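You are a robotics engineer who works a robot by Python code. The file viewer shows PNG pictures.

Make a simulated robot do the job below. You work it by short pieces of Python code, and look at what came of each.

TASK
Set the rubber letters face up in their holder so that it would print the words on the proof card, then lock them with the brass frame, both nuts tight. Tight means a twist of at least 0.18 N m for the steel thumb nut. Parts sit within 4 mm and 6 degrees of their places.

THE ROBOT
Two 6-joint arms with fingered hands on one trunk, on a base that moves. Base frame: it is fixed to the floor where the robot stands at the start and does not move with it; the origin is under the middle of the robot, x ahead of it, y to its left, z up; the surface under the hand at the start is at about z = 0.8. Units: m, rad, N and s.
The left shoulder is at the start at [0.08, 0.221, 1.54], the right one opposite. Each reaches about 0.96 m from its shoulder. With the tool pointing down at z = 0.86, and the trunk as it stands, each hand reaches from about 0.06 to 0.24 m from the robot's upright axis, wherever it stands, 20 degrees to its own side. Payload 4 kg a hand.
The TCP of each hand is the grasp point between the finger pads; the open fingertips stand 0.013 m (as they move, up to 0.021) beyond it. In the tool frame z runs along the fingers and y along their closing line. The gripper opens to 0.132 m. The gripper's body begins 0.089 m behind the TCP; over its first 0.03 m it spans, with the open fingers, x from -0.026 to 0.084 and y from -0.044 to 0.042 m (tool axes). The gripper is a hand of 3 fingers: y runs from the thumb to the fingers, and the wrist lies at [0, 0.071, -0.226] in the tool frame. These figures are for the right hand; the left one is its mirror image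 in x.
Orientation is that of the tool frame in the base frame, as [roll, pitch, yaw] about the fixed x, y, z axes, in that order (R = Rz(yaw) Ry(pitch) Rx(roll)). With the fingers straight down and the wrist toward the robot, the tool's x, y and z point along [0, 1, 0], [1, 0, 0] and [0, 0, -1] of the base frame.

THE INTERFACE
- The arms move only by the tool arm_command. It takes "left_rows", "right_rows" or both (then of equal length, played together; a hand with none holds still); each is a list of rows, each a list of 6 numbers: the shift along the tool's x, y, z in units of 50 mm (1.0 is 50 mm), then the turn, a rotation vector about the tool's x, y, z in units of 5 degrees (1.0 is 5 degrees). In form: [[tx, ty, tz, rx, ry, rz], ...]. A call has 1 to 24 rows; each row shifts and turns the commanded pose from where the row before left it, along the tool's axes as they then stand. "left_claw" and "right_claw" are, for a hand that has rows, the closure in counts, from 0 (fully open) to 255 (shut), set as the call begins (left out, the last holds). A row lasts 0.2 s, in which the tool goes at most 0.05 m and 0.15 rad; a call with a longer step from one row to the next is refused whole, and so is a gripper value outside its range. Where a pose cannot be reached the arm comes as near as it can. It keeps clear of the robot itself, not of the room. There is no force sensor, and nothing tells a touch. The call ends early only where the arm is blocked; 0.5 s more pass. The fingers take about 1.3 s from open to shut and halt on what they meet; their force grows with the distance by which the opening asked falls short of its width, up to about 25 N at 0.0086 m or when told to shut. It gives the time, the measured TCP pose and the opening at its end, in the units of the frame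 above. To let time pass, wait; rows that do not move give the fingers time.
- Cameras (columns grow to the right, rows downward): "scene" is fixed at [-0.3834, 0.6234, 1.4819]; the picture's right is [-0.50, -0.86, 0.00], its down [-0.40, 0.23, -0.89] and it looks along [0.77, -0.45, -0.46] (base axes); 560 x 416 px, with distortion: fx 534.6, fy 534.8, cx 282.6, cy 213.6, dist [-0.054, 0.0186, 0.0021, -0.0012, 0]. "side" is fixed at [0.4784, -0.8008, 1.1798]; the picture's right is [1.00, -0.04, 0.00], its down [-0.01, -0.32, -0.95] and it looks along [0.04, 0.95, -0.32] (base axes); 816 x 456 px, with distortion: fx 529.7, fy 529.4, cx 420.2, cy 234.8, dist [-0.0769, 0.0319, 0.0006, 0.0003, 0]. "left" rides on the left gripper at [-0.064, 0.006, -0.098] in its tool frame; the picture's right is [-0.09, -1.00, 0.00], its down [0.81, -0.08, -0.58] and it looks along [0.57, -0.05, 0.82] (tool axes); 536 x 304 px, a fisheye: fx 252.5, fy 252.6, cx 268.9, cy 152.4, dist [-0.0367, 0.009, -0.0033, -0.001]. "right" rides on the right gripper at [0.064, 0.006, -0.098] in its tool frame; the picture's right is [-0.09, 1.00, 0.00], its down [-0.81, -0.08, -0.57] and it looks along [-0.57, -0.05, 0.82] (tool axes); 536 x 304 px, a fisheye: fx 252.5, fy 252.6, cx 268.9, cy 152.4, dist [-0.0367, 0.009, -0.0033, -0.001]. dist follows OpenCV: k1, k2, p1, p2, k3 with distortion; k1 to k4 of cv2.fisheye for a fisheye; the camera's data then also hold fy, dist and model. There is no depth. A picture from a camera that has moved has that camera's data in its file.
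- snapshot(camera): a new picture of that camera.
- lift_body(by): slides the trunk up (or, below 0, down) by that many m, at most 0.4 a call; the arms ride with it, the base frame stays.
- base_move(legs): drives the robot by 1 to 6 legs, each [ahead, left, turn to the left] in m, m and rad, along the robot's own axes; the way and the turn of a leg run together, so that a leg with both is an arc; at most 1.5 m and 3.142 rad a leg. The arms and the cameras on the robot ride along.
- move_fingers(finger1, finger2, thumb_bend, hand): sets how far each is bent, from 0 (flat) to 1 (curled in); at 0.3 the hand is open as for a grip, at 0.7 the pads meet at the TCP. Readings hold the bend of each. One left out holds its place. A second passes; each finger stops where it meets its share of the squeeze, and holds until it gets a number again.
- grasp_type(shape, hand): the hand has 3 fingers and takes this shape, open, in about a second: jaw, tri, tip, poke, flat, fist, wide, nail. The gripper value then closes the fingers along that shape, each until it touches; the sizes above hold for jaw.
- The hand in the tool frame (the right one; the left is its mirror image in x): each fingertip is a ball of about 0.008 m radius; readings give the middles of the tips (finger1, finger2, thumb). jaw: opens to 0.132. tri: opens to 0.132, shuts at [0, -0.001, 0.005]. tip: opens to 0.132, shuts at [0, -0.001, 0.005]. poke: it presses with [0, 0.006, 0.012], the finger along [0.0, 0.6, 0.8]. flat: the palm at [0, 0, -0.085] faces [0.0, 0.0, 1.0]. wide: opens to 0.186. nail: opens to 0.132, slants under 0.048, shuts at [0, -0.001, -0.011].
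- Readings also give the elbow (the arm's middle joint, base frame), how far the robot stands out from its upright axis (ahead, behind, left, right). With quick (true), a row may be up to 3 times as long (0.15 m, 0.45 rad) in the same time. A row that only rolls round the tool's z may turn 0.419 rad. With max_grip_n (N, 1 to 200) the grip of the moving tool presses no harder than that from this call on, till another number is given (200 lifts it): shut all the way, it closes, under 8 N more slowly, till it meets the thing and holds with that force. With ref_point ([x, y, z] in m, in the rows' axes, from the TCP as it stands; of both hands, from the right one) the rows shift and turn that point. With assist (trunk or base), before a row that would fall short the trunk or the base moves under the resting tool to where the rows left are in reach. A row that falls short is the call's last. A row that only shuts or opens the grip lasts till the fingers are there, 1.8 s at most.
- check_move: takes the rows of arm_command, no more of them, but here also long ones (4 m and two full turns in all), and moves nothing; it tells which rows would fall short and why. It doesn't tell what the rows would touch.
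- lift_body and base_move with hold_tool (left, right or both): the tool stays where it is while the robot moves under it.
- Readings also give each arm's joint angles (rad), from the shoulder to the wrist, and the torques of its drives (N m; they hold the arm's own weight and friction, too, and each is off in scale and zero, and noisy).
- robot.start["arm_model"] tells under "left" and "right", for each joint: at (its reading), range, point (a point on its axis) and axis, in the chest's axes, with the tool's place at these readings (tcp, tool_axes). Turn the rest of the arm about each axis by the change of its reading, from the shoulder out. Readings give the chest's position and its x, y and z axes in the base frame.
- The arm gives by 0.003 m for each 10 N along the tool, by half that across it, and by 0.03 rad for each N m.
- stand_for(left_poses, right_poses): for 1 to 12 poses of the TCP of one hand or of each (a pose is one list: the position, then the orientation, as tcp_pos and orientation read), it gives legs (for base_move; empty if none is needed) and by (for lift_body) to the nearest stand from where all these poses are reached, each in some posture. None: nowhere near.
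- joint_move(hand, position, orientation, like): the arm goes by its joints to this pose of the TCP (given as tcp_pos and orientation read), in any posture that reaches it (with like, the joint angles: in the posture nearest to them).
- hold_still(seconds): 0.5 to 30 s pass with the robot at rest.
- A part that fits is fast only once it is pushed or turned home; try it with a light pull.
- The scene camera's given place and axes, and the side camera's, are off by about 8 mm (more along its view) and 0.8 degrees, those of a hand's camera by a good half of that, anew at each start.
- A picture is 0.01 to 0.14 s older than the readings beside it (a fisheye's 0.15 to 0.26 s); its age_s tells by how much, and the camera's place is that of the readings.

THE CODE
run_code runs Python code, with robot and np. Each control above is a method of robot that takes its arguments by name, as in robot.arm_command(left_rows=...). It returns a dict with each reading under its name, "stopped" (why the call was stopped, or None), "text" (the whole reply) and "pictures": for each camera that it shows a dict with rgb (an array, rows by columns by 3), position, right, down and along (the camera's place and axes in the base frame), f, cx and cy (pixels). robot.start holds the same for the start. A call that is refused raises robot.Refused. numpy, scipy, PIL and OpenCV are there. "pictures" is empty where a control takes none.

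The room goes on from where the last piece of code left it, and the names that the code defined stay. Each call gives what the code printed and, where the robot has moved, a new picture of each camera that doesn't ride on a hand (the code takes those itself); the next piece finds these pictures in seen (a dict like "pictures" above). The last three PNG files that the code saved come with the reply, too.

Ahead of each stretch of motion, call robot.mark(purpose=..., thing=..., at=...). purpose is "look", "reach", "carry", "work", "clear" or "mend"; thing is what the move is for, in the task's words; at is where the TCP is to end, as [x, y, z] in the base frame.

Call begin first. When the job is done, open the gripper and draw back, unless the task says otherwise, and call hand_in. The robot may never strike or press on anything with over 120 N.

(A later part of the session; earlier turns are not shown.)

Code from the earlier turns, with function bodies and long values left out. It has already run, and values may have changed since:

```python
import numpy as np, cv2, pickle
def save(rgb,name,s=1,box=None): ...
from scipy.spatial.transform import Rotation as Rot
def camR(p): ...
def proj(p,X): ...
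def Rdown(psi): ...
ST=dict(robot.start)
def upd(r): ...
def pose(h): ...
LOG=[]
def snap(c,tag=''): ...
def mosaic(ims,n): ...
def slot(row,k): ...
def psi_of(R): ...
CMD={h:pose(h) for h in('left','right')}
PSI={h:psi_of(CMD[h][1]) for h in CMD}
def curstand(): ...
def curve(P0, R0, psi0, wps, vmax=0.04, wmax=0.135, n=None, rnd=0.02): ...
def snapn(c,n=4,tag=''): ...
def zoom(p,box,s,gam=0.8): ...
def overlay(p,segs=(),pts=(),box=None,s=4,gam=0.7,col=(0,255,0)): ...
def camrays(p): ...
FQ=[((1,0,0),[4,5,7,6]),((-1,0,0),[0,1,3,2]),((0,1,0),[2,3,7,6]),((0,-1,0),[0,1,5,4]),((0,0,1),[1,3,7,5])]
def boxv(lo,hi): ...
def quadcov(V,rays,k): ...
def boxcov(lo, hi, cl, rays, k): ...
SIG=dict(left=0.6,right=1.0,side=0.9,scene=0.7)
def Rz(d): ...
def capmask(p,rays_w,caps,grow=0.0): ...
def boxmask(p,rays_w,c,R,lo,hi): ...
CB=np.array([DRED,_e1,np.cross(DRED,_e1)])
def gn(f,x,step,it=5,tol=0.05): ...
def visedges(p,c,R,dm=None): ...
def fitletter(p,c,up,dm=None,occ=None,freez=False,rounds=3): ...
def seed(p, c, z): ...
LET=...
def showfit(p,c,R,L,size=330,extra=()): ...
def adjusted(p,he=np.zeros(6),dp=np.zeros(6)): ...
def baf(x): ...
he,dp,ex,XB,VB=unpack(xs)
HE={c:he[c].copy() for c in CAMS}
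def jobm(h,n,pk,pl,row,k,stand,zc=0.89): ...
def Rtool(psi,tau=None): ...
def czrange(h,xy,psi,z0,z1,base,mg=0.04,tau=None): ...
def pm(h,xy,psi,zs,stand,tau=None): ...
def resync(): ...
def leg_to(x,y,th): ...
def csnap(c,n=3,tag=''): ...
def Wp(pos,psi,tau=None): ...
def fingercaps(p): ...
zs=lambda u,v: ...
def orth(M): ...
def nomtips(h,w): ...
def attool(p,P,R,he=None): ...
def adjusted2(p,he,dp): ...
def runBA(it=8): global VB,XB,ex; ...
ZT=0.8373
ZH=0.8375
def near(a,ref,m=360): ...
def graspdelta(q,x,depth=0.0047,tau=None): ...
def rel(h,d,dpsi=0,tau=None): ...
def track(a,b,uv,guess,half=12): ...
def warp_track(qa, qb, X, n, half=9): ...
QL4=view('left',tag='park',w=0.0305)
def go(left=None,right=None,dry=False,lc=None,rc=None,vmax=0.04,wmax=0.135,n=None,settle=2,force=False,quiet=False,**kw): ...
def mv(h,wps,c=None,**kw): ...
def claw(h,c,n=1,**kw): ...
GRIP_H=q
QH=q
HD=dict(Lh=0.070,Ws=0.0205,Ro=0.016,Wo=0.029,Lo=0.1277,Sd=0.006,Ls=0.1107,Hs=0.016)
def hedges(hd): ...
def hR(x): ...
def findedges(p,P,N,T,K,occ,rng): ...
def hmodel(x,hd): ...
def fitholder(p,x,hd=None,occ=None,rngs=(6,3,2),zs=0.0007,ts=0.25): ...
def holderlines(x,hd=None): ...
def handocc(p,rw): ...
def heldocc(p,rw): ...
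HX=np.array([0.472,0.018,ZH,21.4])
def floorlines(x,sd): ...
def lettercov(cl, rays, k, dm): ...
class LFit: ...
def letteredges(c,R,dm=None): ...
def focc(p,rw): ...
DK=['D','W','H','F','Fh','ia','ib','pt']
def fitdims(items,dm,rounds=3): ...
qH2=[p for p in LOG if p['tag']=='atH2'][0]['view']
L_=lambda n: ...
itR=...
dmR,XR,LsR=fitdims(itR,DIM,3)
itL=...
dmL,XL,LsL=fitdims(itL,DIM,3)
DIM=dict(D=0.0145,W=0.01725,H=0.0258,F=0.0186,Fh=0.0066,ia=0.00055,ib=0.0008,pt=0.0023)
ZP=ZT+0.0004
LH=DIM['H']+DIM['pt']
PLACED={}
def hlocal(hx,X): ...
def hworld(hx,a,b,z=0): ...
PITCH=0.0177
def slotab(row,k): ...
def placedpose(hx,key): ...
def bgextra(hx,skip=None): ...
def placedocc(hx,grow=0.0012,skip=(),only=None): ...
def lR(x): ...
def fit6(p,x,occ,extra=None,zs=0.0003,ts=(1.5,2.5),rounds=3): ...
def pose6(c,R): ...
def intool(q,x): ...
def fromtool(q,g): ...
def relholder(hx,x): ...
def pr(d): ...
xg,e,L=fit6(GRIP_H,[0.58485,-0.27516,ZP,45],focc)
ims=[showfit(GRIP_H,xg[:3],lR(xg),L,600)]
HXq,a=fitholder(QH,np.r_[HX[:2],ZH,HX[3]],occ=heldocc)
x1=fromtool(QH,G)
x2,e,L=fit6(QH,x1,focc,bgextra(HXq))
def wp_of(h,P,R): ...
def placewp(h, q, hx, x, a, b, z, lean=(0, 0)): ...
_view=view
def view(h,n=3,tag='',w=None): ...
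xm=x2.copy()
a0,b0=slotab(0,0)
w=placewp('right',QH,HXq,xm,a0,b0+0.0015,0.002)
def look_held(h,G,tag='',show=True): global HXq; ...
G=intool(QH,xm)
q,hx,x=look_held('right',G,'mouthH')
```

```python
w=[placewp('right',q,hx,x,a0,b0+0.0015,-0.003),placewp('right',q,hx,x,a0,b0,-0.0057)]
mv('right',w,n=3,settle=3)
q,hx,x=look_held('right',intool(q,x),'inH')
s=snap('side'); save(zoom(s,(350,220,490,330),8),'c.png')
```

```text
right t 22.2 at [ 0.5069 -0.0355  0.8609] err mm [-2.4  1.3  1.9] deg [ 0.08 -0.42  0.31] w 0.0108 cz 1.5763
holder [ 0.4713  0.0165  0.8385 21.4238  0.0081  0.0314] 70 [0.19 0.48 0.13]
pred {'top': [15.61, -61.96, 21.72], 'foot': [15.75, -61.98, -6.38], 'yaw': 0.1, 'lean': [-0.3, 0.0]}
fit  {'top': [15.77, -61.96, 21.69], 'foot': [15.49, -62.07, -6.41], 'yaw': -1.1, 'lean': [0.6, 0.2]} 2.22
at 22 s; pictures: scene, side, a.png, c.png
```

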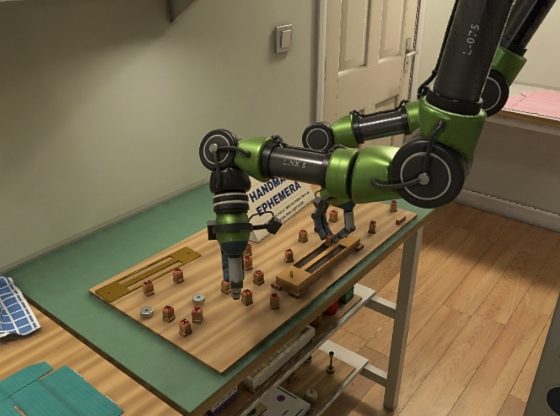

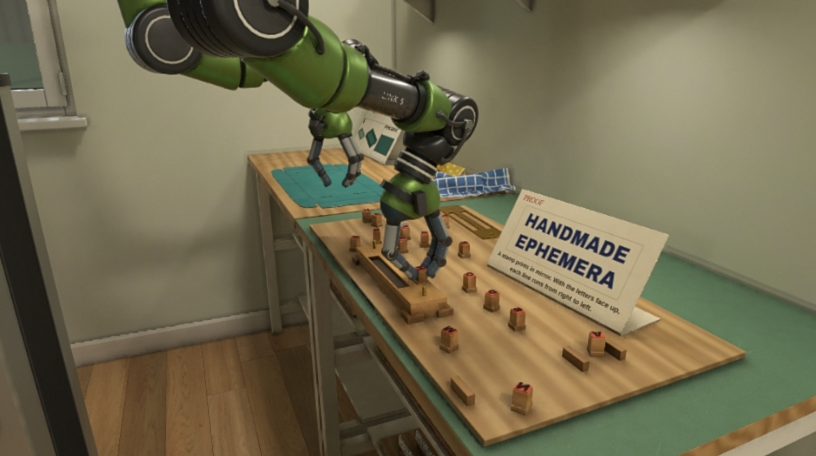

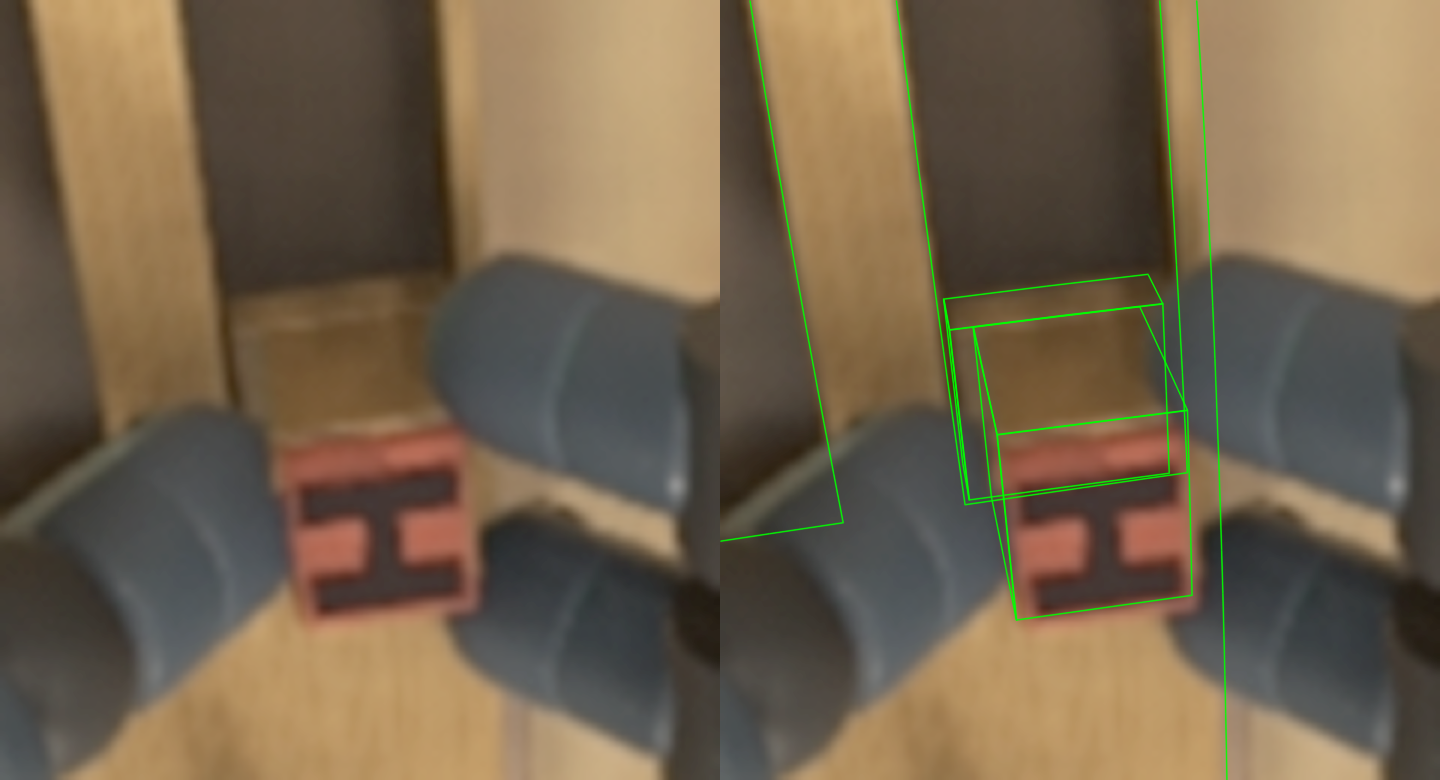

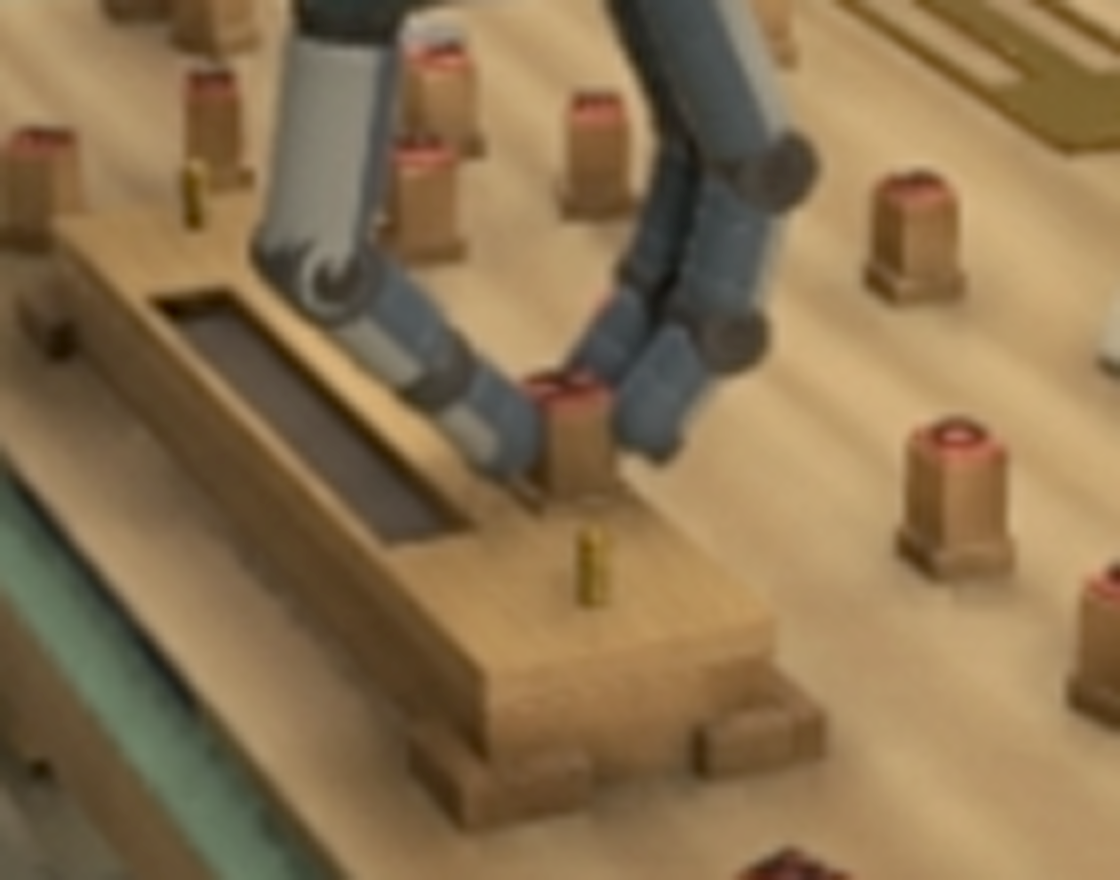

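```python
robot.mark(purpose='clear',thing='rubber letter H',at=CMD['right'][0].round(4).tolist())
claw('right',200,2)
def look_set(h,key,a,b,yaw=0,tag='',show=True):
    global HXq
    q=view(h,3,tag); PLACED[key]=(a,b,yaw)
    hx,aa=fitholder(q,np.r_[HXq[:2],ZH+0.0003,HXq[3]],occ=lambda p,rw:handocc(p,rw)|placedocc(HXq)(p,rw),rngs=(5,2))
    c,R=placedpose(hx,key); x,e,L=fit6(q,pose6(c,R),focc,bgextra(hx),zs=0.001); HXq=hx
    d=relholder(hx,x); print('set',key,pr(d),round(e,2))
    if show: save(np.hstack([overlay(q,[],[],(215,60,335,190),6,0.7),overlay(q,visedges(q,x[:3],lR(x))+holderlines(hx),[],(215,60,335,190),6,0.7)]),'b.png')
    PLACED[key]=(d['top'][0],d['top'][1],d['yaw']); return q,hx,x
q,hx,x=look_set('right',(0,0),a0,b0,tag='setH'); LET.pop('H1'); LET.pop('H1b')
LET['X1']=(*XB['X1'][:2],185); LET['X2']=(*XB['X2'][:2],20)
HXw=np.array([0.472,0.0168,ZH,21.42])
NUTS={'n1':(0.476,0.309),'n2':(0.485,0.410)}
def obstacles(skip=()):
    O=[]
    for n,(x,y,u) in LET.items():
        if n not in skip: O.append((n,np.array([x,y,0.824]),Rz(u),np.array([0.0075,0.0087,0.0148])))
    for n,(x,y) in NUTS.items():
        if n not in skip: O.append((n,np.array([x,y,0.82]),np.eye(3),np.array([0.012,0.012,0.013])))
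    for key in PLACED:
        if key not in skip: c,R=placedpose(HXw,key); O.append((key,c-[0,0,0.013],R,np.array([0.0073,0.0087,0.014])))
    O.append(('holder',HXw[:3]-[0,0,0.014],hR(HXw),np.array([0.0295,0.127,0.014])))
    for s in(1,-1): O.append(('stud',hworld(HXw,0,s*0.111,0.008),hR(HXw),np.array([0.0025,0.0025,0.008])))
    a,b,t=np.array([0.6363,0.0932,0.815]),np.array([0.7804,-0.1709,0.815]),np.array([0.7004,0.1277,0.9469])
    e1=(b-a)/np.linalg.norm(b-a); e2=t-a-e1*((t-a)@e1); l2=np.linalg.norm(e2); e2/=l2
    O.append(('card',(a+b)/2+e2*l2/2,np.c_[e1,e2,np.cross(e1,e2)],np.array([0.151,l2/2,0.002])))
    return O
def handspheres(h,w,held):
    s=1 if h=='right' else -1; S=[]
    for x in(0.012,-0.012):
        y=w/2+0.008
        S+=[((x,y,0.005),0.008),((x,y+0.009,-0.002),0.008),((x,y+0.018,-0.011),0.011),((x,y*0.6+0.035,-0.04),0.013),((x,0.035,-0.07),0.012)]
    y=-w/2-0.009; S+=[((0,y,0.004),0.009),((0,y-0.012,-0.006),0.01),((0,y*0.6-0.036,-0.032),0.014),((0,-0.035,-0.07),0.012)]
    S+=[((0,0,-0.125),0.047),((s*0.072,0.006,-0.108),0.025),((0,0.035,-0.18),0.045),((0,0.071,-0.226),0.05)]
    if held: S+=[((x,y,0.024),0.004) for x in(-.005,.005) for y in(-.008,.003)]
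    return np.array([c for c,r in S]),np.array([r for c,r in S])
def clearance(h,wps,w,held=False,skip=(),**kw):
    C,r=handspheres(h,w,held); out={}
    for i,(P,R) in enumerate(curve(*CMD[h],PSI[h],wps,kw.get('vmax',0.04),kw.get('wmax',0.135),60)):
        X=P+C@R.T
        for n,c,Ro,hs in obstacles(skip):
            d=(np.linalg.norm(np.maximum(np.abs((X-c)@Ro)-hs,0),axis=1)-r).min()
            if d<out.get(n,(9,))[0]: out[n]=(d,i)
    return [(n,round(float(d)*1000,1),i) for n,(d,i) in sorted(out.items(),key=lambda x:x[1][0])[:4]]
P=CMD['right'][0]; A=np.array(LET['A0'][:2])
w=[wp_of('right',P+[0,0,0.026],CMD['right'][1]),Wp((*(P[:2]*0.5+A*0.5+[0,-0.02]),0.89),-40,6),Wp((*A,0.862),-96)]
print(clearance('right',w,0.028),mv('right',w,dry=True))
```

```text
claw 200 t 23.6 w 0.0278 [[0.0119, 0.0222, 0.0046], [-0.0127, 0.0226, 0.005], [0.0, -0.0227, 0.0043]] [0.61, 0.62, 0.62] None
set (0, 0) {'top': [16.75, -61.33, 20.5], 'foot': [15.78, -61.5, -7.58], 'yaw': -1.4, 'lean': [2.0, 0.3]} 2.46
right rows 17 least margin 0.139 joint 5 row 1 jump 0.09 end [ 0.18  0.46  0.    0.73  0.66 -1.09  1.58] min q4 0.73
[((0, 0), 5.5, 0), ('holder', 10.5, 0), ('A0', 13.9, 59), ('stud', 20.8, 11)] every row is in reach
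at 24 s; pictures: scene, side, b.png
```

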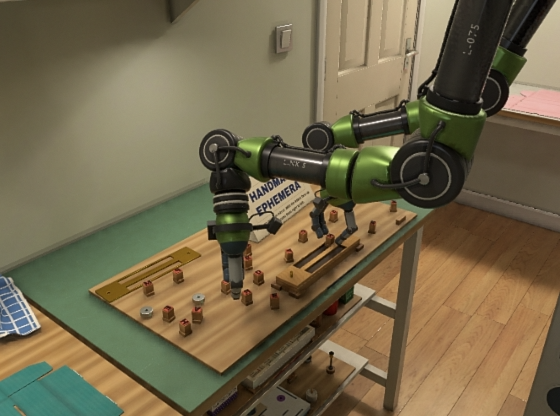

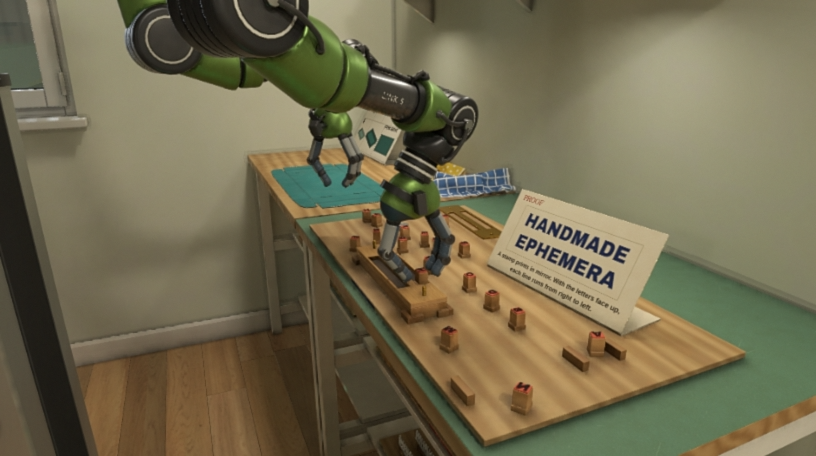

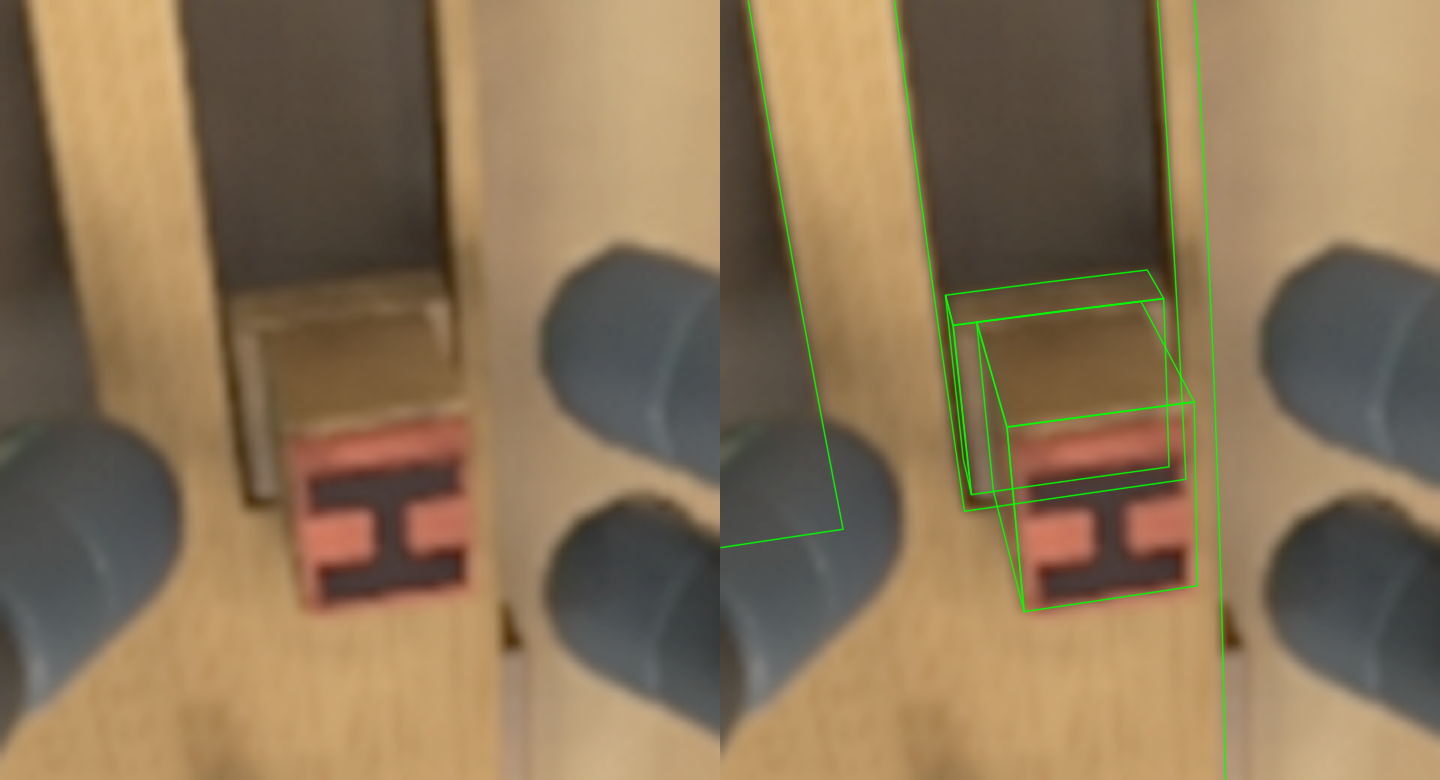

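```python
qset=q
for nm,p,x_ in[('atH2',qH2,XR[0]),('N',qH2,XR[1]),('M',VB['Q13'],XR[2]),('H16',VB['Q16'],XR[4]),('F',VB['PL2'],XL[7]),('R',VB['PL2'],XL[6])]:
    x_,e,L=fit6(p,x_,focc if p['cam']=='right' else None,zs=0.001,ts=(3,3)); print(nm,x_.round(4),round(e,2))
c,R=placedpose(hx,(0,0))
for ts in[(3,3),(0.1,0.1)]:
    x_,e,L=fit6(qset,pose6(c,R),focc,bgextra(hx),zs=0.002,ts=ts); print(pr(relholder(hx,x_)),e)
print(hx, np.degrees(Rot.from_matrix(pose('right')[1]@CMD['right'][1].T).as_rotvec()))
s=adjusted(snapn('side',4),HE['side']); hs,a_=fitholder(s,HXw,occ=placedocc(HXw))
x_,e,L=fit6(s,pose6(*placedpose(hs,(0,0))),None,bgextra(hs),zs=0.002,ts=(3,3)); print('side',pr(relholder(hs,x_)))
save(np.hstack([overlay(s,[],[],(395,250,450,305),13),overlay(s,visedges(s,x_[:3],lR(x_))+holderlines(hs),[],(395,250,450,305),13)]),'a.png')
```

```text
atH2 [ 0.5831 -0.2753  0.8379 43.6247  0.4483 -2.5311] 2.32
N [ 0.6063 -0.3185  0.8378 53.7563  0.2517 -0.3237] 2.63
M [   0.5402   -0.1918    0.8377 -140.0131   -1.5003   -1.5014] 2.19
H16 [ 0.5833 -0.2766  0.8389 41.9791 -0.761  -0.0853] 2.24
F [ 0.4893  0.247   0.838  22.3776 -0.3093 -0.426 ] 2.94
R [ 0.4318  0.2272  0.838   5.2353 -0.8098  0.4238] 2.57
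{'top': [16.82, -61.62, 20.04], 'foot': [15.74, -61.73, -8.04], 'yaw': -1.6, 'lean': [2.2, 0.2]} 2.4452879059229864
{'top': [16.53, -61.77, 19.83], 'foot': [16.5, -61.78, -8.27], 'yaw': -1.0, 'lean': [0.1, 0.0]} 2.3942570348433514
[ 0.47154629  0.01594939  0.83843195 21.43870729  0.04485634  0.02818457] [ 0.08199234 -0.41560074  0.30838714]
side {'top': [16.62, -60.61, 20.53], 'foot': [17.02, -61.71, -7.54], 'yaw': 3.0, 'lean': [-0.8, 2.3]}
at 24 s; pictures: a.png
```

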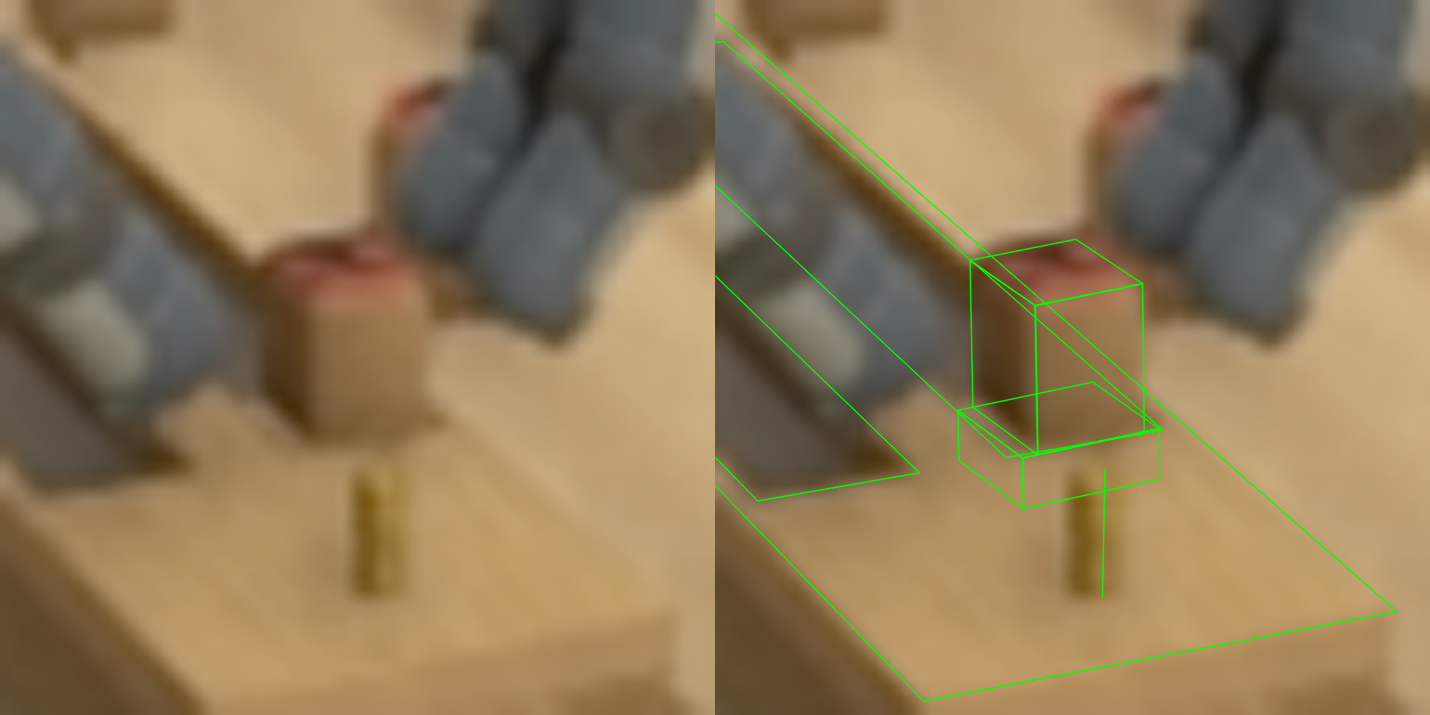

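```python
HD['Sd']=0.007; PLACED[0,0]=(0.0165,-0.0617,-1.0)
def look_letter(h,n,psi,tag='',show=True):
    q=view(h,3,tag); x,e,L=fitletter(q,seed(q,LET[n],ZP),psi,occ=focc)
    x[2]=ZP; d,dp_=graspdelta(q,x)
    print(n,x.round(4),'res',round(e,2),'vs map mm',((x[:2]-LET[n][:2])*1000).round(1),'delta',(d*1000).round(1),round(dp_,1))
    if show: save(np.hstack([zoom(q,(100,20,436,284),2.7),cv2.resize(showfit(q,x[:3],Rz(x[3]),L,700),(530,713))]),'a.png')
    return q,x,e,d,dp_
robot.mark(purpose='reach',thing='rubber letter A',at=[*A.round(4).tolist(),0.862])
mv('right',w,settle=3)
q,x,e,d,dp_=look_letter('right','A0',-96,'preA0')
```

```text
right t 27.7 at [ 0.7261 -0.2117  0.8641] err mm [-2.2  1.2  2.1] deg [-0.05  0.24 -0.02] w 0.0278 cz 1.5773
A0 [  0.7263  -0.2115   0.8377 -94.3298] res 2.51 vs map mm [-1.9  1.4] delta [  0.4   1.9 -25.9] 1.7
at 28 s; pictures: scene, side, a.png
```

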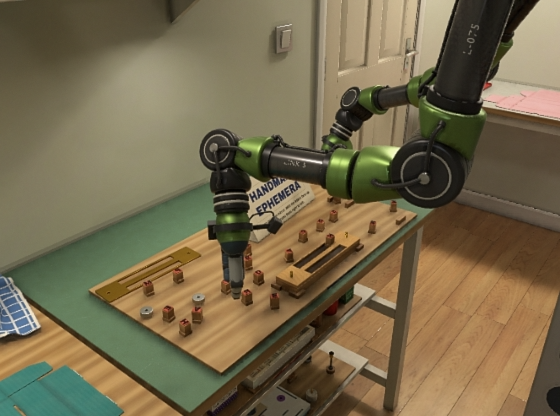

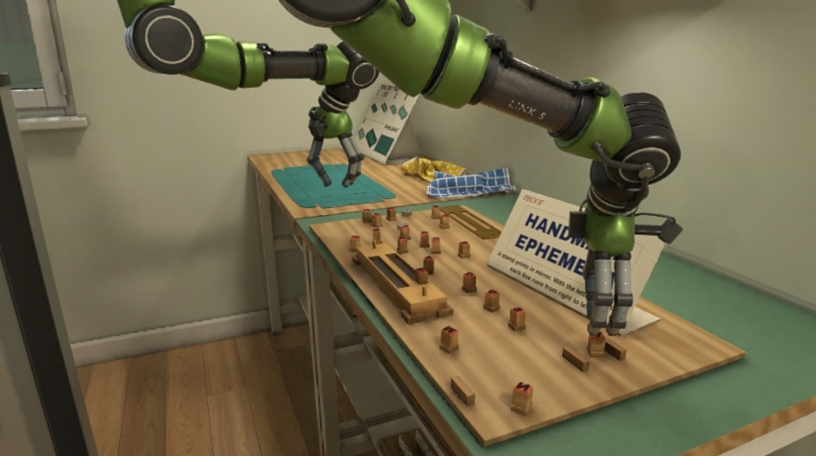

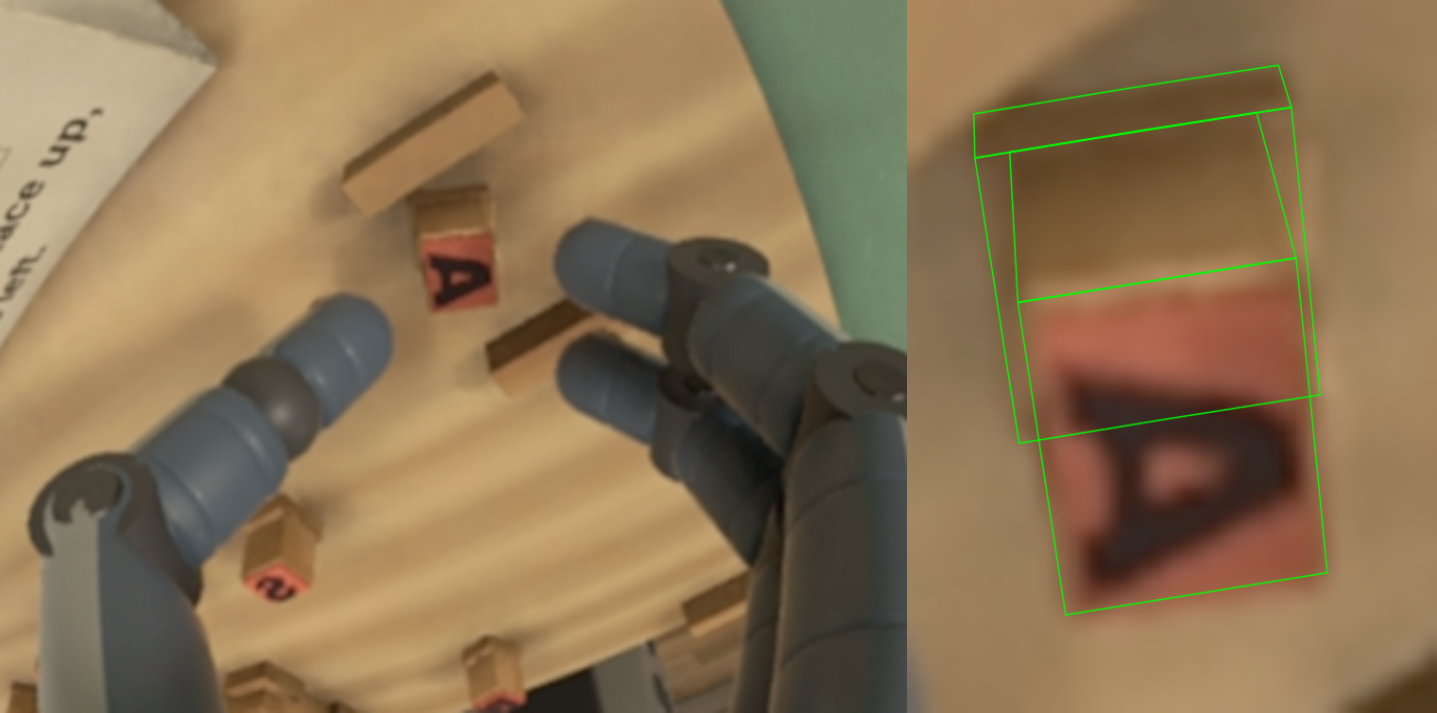

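```python
OFF={'left':np.array([-0.002,0,0.0]),'right':np.array([-0.002,0.0012,0.0016])}; _LAST={}
def view(h,n=3,tag='',w=None):
    p=snapn(h,n,tag); P,R=pose(h)
    key=(tuple(P),tuple(CMD[h][0]))
    if _LAST.get(h)!=key: OFF[h]=0.5*OFF[h]+0.5*(P-CMD[h][0]); _LAST[h]=key
    R=Rot.from_rotvec(0.5*Rot.from_matrix(CMD[h][1]@R.T).as_rotvec()).as_matrix()@R
    q=attool(p,CMD[h][0]+OFF[h],R); q['cmd']=(CMD[h][0].copy(),PSI[h]); q['cmdR']=CMD[h][1].copy()
    q['tips']=nomtips(h,ST[h+'_grip_width'] if w is None else w); p['view']=q; return q
def grab(h,n,q,x,force=7,depth=0.0047):
    d,dp_=graspdelta(q,x,depth); at=(CMD[h][0]+d).round(4).tolist()
    robot.mark(purpose='reach',thing='rubber letter '+n[0],at=at)
    mv(h,[rel(h,d*[1,1,0.45],dp_),rel(h,d,dp_)],n=3,settle=1)
    q1=view(h,1,'at'+n); x1,e,L=fitletter(q1,seed(q1,x,ZP),x[3],occ=focc,freez=True); t=q1['R'].T@graspdelta(q1,x1,depth)[0]
    print('before closing',(t*1000).round(1),round(x1[2],4),round(e,2))
    if e>4 or np.abs(t[:2]).max()>0.003: save(zoom(q1,(0,0,536,304),2.7),'a.png'); raise Exception('letter not between the fingers')
    robot.mark(purpose='work',thing='rubber letter %s (grip)'%n[0],at=at)
    claw(h,255,1,max_grip_n=force)
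    q2=view(h,3,'grip'+n,w=0.011); x2,e,L=fit6(q2,np.r_[x1[:2],ZP,x[3]],focc,ts=(0.7,0.8))
    G=intool(q2,x2); print('grip',(G[0]*1000).round(2),'yaw in hand',round(near(x2[3]-psi_of(q2['R']),0,180),1),'lean',x2[4:].round(1),round(e,2))
    save(np.hstack([overlay(q2,[],[],(215,60,335,190),6,0.7),overlay(q2,visedges(q2,x2[:3],lR(x2)),[],(215,60,335,190),6,0.7)]),'b.png')
    return G
q,x,e,d,dp_=look_letter('right','A0',-96,'preA0',show=False); print(fitletter(q,x[:3],x[3],occ=focc,freez=True)[0])
G=grab('right','A0',q,x)
```

```text
A0 [  0.726   -0.2115   0.8377 -94.3178] res 2.53 vs map mm [-2.2  1.4] delta [ -0.    1.9 -26.7] 1.7
[  0.72758135  -0.21151001   0.84069682 -94.29994496]
right t 29.4 at [ 0.726  -0.2107  0.8357] err mm [-2.2  0.2  0.4] deg [ 0.03 -0.06 -0.03] w 0.0278 cz 1.5773
before closing [-0.5  1.2 -0.6] 0.8387 2.88
claw 255 t 30.8 w 0.0073 [[0.0117, 0.0134, 0.0048], [-0.0121, 0.0067, 0.0051], [0.0001, -0.0133, 0.0035]] [0.66, 0.71, 0.67] None
grip [ 1.12  2.08 -1.11] yaw in hand 16.7 lean [-0.1 -0.8] 3.12
at 31 s; pictures: scene, side, b.png
```

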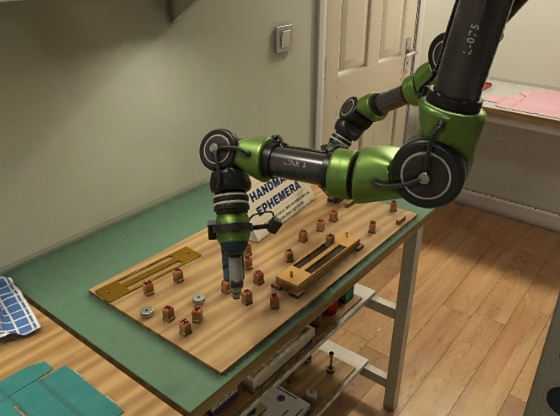

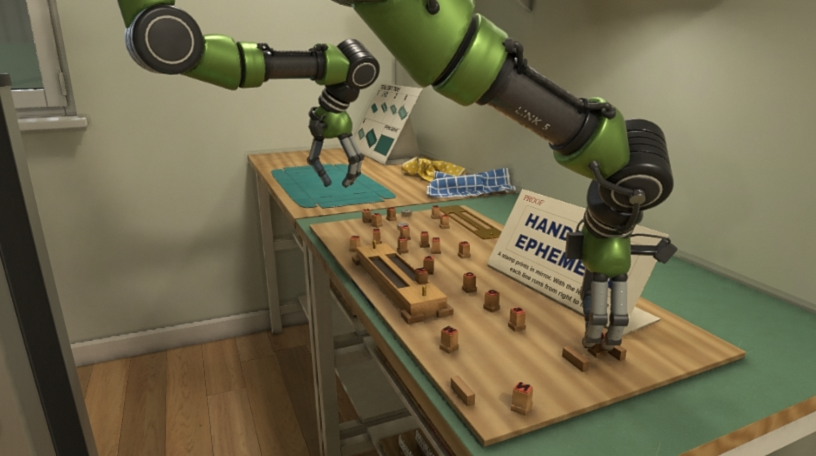

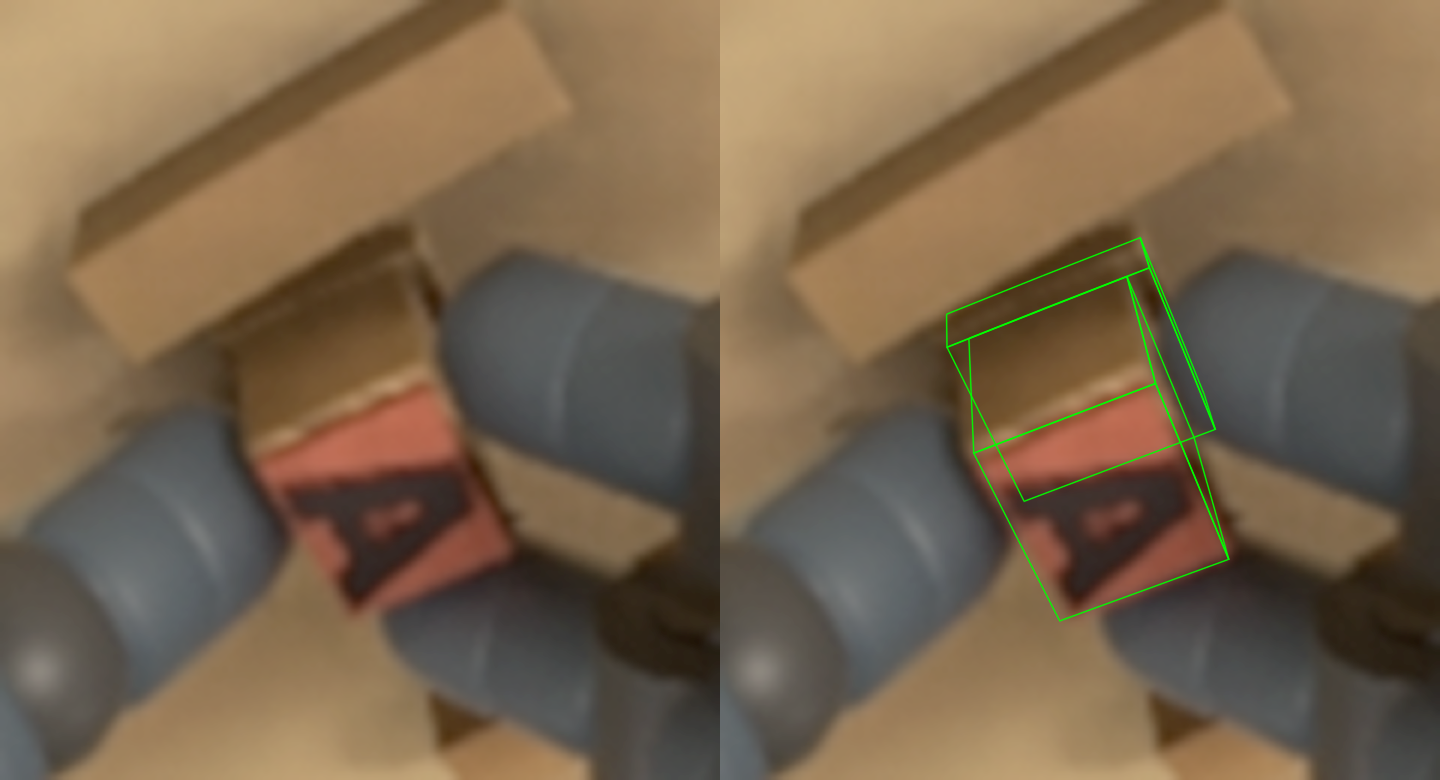

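```python
robot.mark(purpose='mend',thing='rubber letter A (free the second finger)',at=CMD['right'][0].round(4).tolist())
r=upd(robot.move_fingers(finger2=0.55,hand='right')); print(ST['time_s'],ST['right_fingertips'],ST['right_bend'],ST['right_grip_width'])
def usetips(q,h): q['tips']=np.array(ST[h+'_fingertips']); q['tips'][:,0]=nomtips(h,0)[:,0]; q['tips'][:,2]=nomtips(h,0)[:,2]; return q
q2=usetips(view('right',3,'gripA0b'),'right'); x2,e,L=fit6(q2,fromtool(q2,G)*[1,1,1,1,0,0],focc,ts=(1.5,1.5))
G=intool(q2,x2); print('grip',(G[0]*1000).round(2),'yaw in hand',round(near(x2[3]-psi_of(q2['R']),0,180),1),'lean',x2[4:].round(1),round(e,2))
save(np.hstack([overlay(q2,[],[],(215,60,335,190),6,0.7),overlay(q2,visedges(q2,x2[:3],lR(x2)),[],(215,60,335,190),6,0.7)]),'b.png')
s=snap('side'); save(zoom(s,(550,280,670,390),8),'c.png')
```

```text
31.8 [[0.0115, 0.0141, 0.0056], [-0.0118, 0.0113, 0.0042], [0.0004, -0.0115, 0.0042]] [0.66, 0.69, 0.69] 0.0127
grip [ 1.62  3.02 -0.91] yaw in hand 24.7 lean [2.2 0.3] 2.91
at 32 s; pictures: scene, side, b.png, c.png
```

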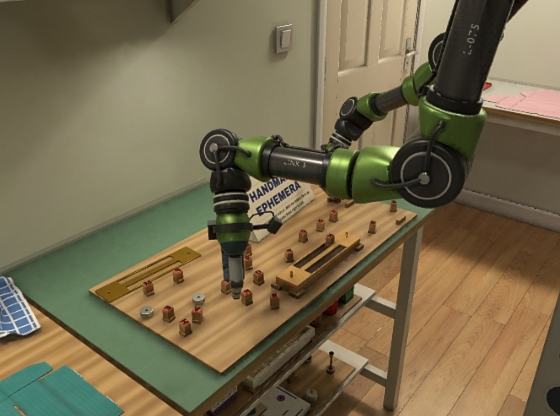

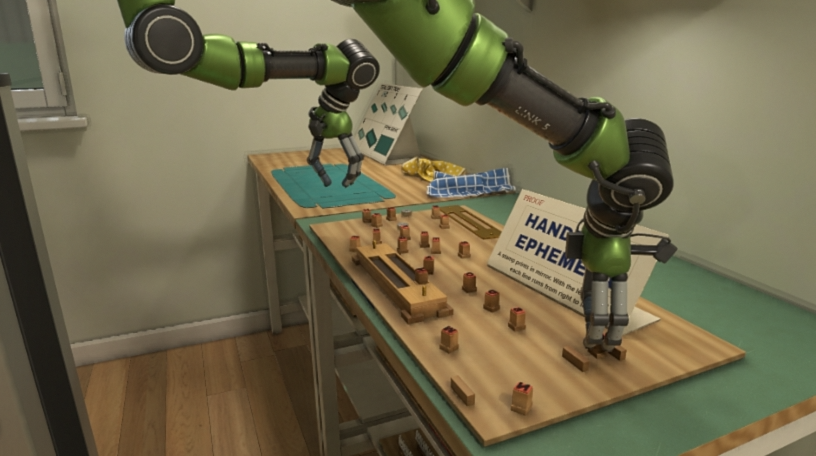

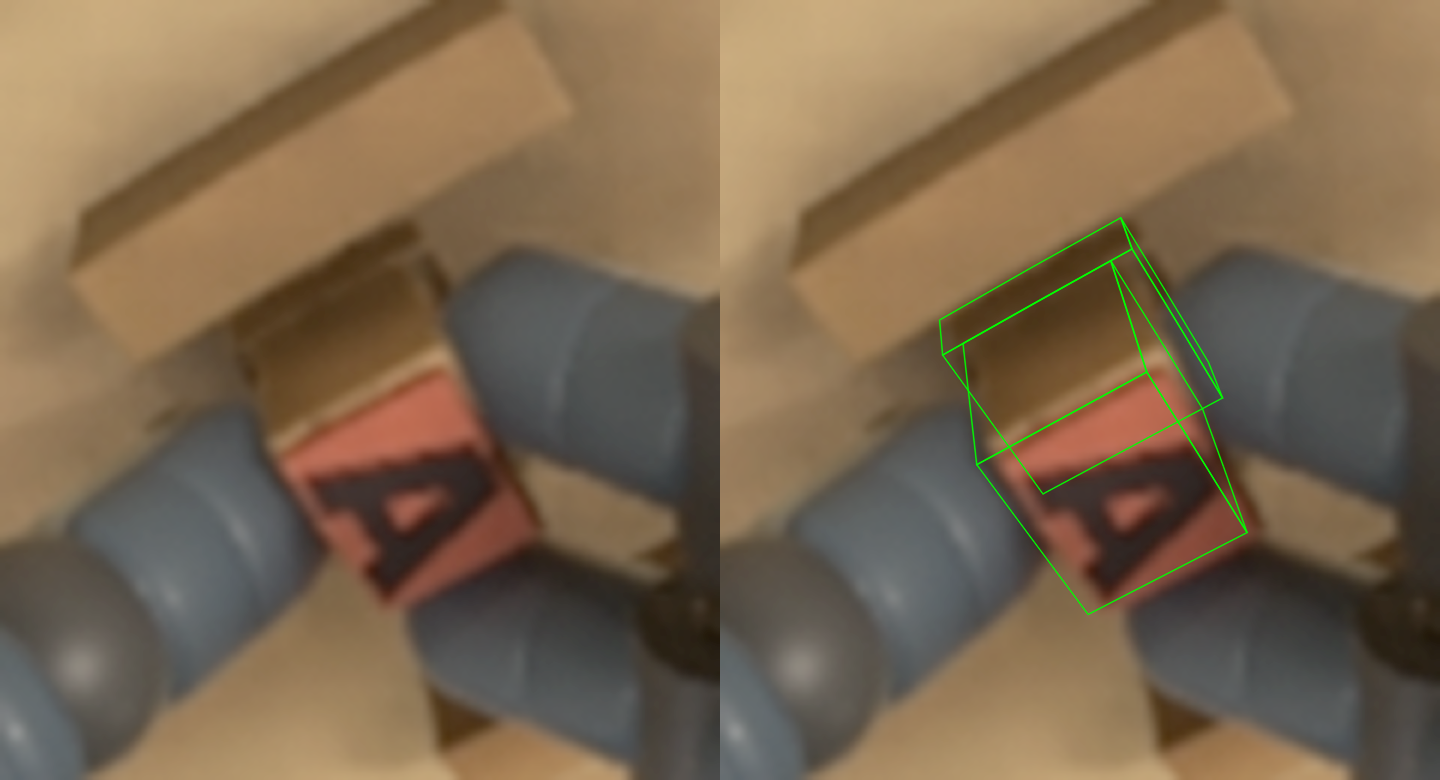

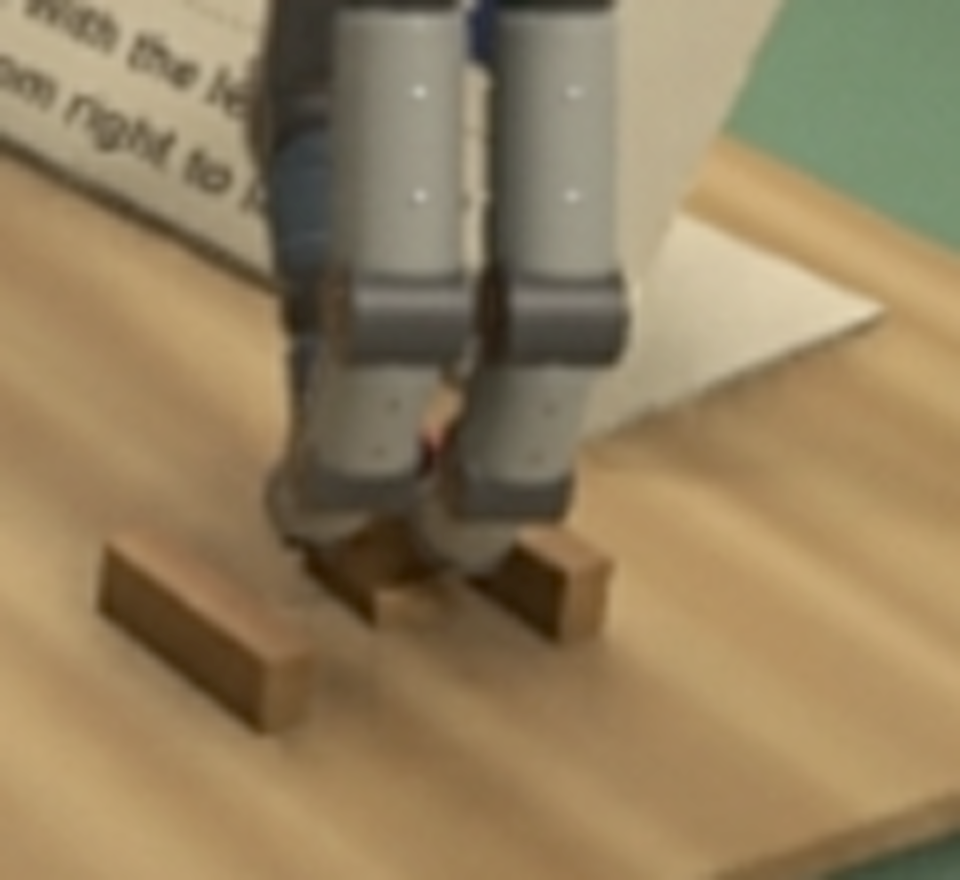

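```python
print(r['text'][-900:])
r=upd(robot.hold_still(seconds=0.5)); print(ST['time_s'],ST['right_fingertips'],ST['right_bend'],ST['right_grip_width'])
q2=usetips(view('right',3,'gripA0c'),'right'); x2,e,L=fit6(q2,x2,focc,ts=(3,3))
G=intool(q2,x2); print('grip',(G[0]*1000).round(2),'yaw in hand',round(near(x2[3]-psi_of(q2['R']),0,180),1),'lean',x2[4:].round(1),round(e,2))
save(np.hstack([overlay(q2,[],[],(215,60,335,190),6,0.7),overlay(q2,visedges(q2,x2[:3],lR(x2)),[],(215,60,335,190),6,0.7)]),'b.png')
```

```text
], [0.0001, -0.0248, 0.0041]]
left_joint angles: [0.213, 0.026, 0.0, 1.536, -0.515, -1.897, -1.042]
left_joint torques: [1.58, 10.84, -0.15, 7.89, -0.52, -0.5, -0.46]
left_elbow: [0.1107, 0.0797, 1.2015]
right_tcp_pos: [0.7263, -0.2108, 0.8362]
right_orientation: [3.055, -0.003, -0.076]
right_grip_width: 0.0127
right_shape: fingers
right_bend: [0.66, 0.69, 0.69]
right_fingertips: [[0.0115, 0.0141, 0.0056], [-0.0118, 0.0113, 0.0042], [0.0004, -0.0115, 0.0042]]
right_joint angles: [0.182, 0.517, 0.0, 0.543, 0.716, -1.007, 1.457]
right_joint torques: [-0.74, 15.29, -1.6, 5.92, 0.12, -0.36, -0.03]
right_elbow: [0.4461, -0.3161, 1.2672]
trunk travel left (down, up): [-0.829, 0.011]
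robot x, y, heading: [0.0771, -0.1824, 0.371]
stands out: [0.681, 0.29, 0.392, 0.378]
chest position: [0.0788, -0.1788, 1.5773]
chest axes: [[0.9312, 0.3644, -0.0024], [-0.3644, 0.9312, 0.0], [0.0023, 0.0009, 1.0]]
32.3 [[0.0115, 0.0141, 0.0056], [-0.0122, 0.0122, 0.004], [0.0004, -0.0115, 0.0042]] [0.66, 0.68, 0.69] 0.0127
grip [ 1.65  3.61 -0.66] yaw in hand 26.1 lean [ 2.7 -0.5] 2.8
at 32 s; pictures: scene, side, b.png
```

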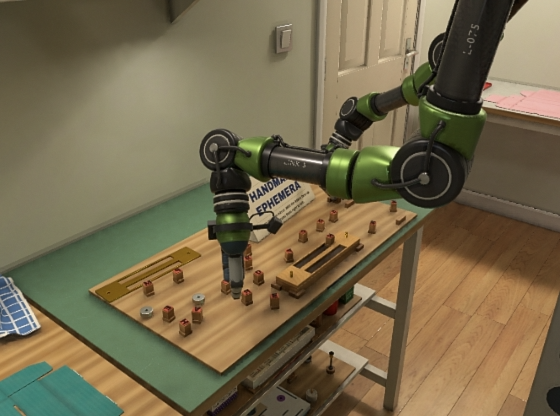

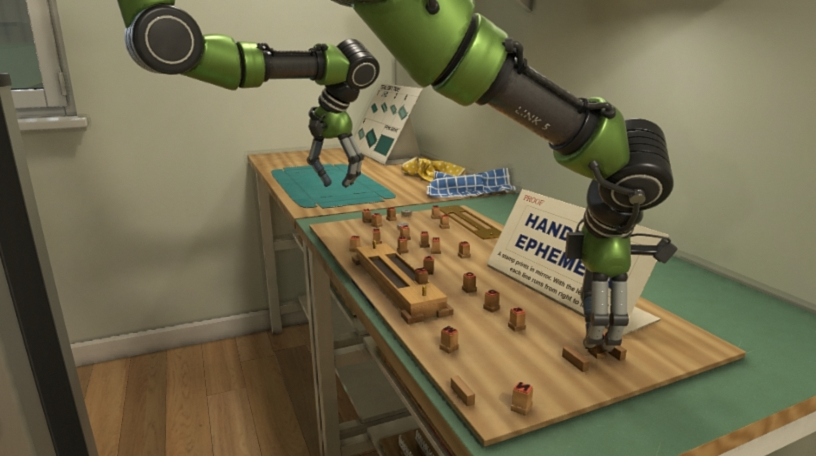

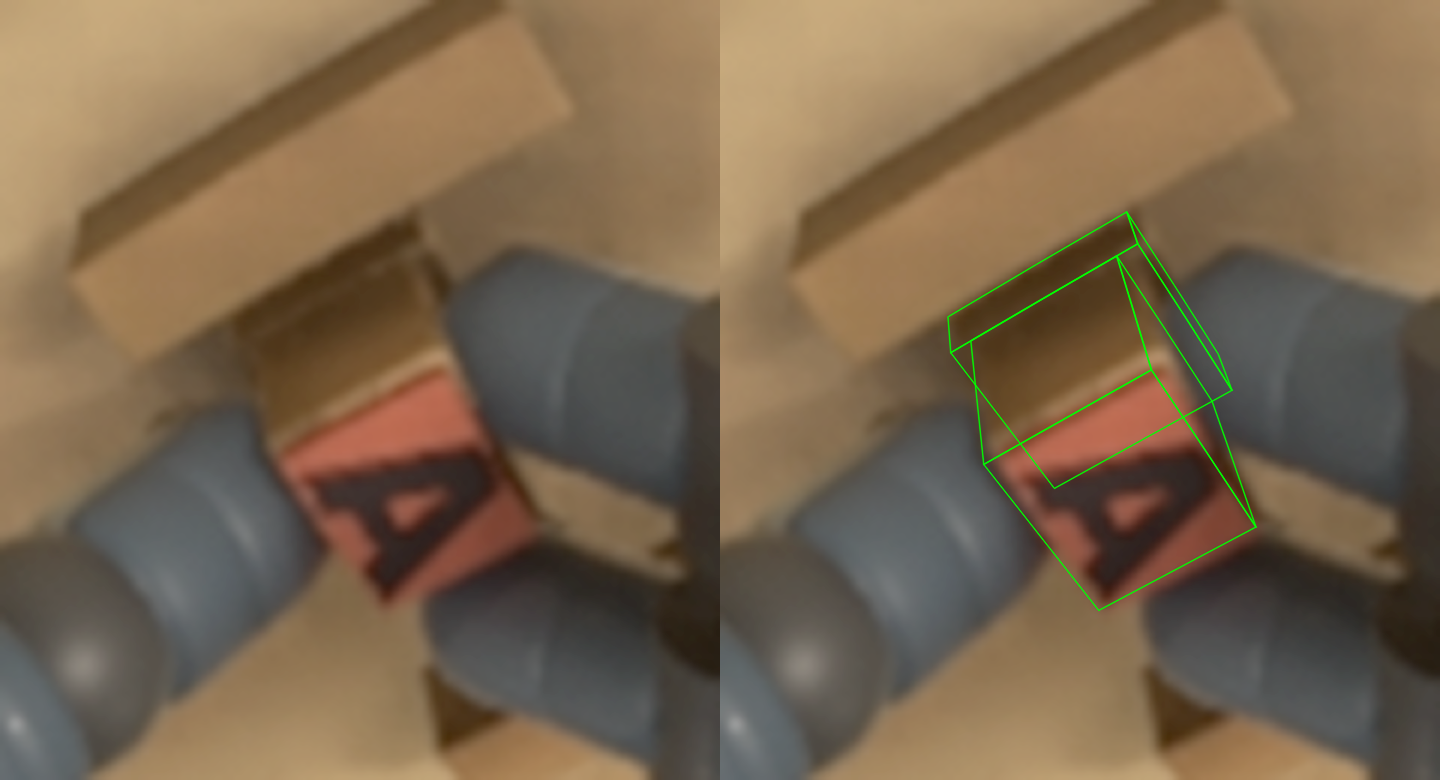

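```python
st=curstand(); print(x2)
for off in(24,0,-24):
    print(off,'place',[round(pm('right',slot(0,k),21.4+off,(0.858,0.89),st),2) for k in range(5)],
      'pick',[(n,round(pm('right',LET[n][:2],u+off,(0.837,0.865),st),2)) for n,u in(('A0',-68),('N',54),('D1',129),('M1',-140))])
```

```text
[  0.72762246  -0.21431414   0.83718096 -68.20757533   2.6746355   -0.52573095]
24 place [np.float64(0.05), np.float64(0.07), np.float64(0.09), np.float64(0.11), np.float64(0.1)] pick [('A0', -9), ('N', np.float64(0.38)), ('D1', np.float64(0.26)), ('M1', np.float64(0.53))]
0 place [np.float64(0.1), np.float64(0.12), np.float64(0.14), np.float64(0.17), np.float64(0.14)] pick [('A0', -9), ('N', np.float64(0.21)), ('D1', np.float64(0.19)), ('M1', np.float64(0.19))]
-24 place [np.float64(0.21), np.float64(0.24), np.float64(0.26), np.float64(0.23), np.float64(0.2)] pick [('A0', np.float64(0.03)), ('N', np.float64(0.11)), ('D1', np.float64(0.1)), ('M1', np.float64(0.22))]
at 32 s; pictures: none, as the robot has not moved
```

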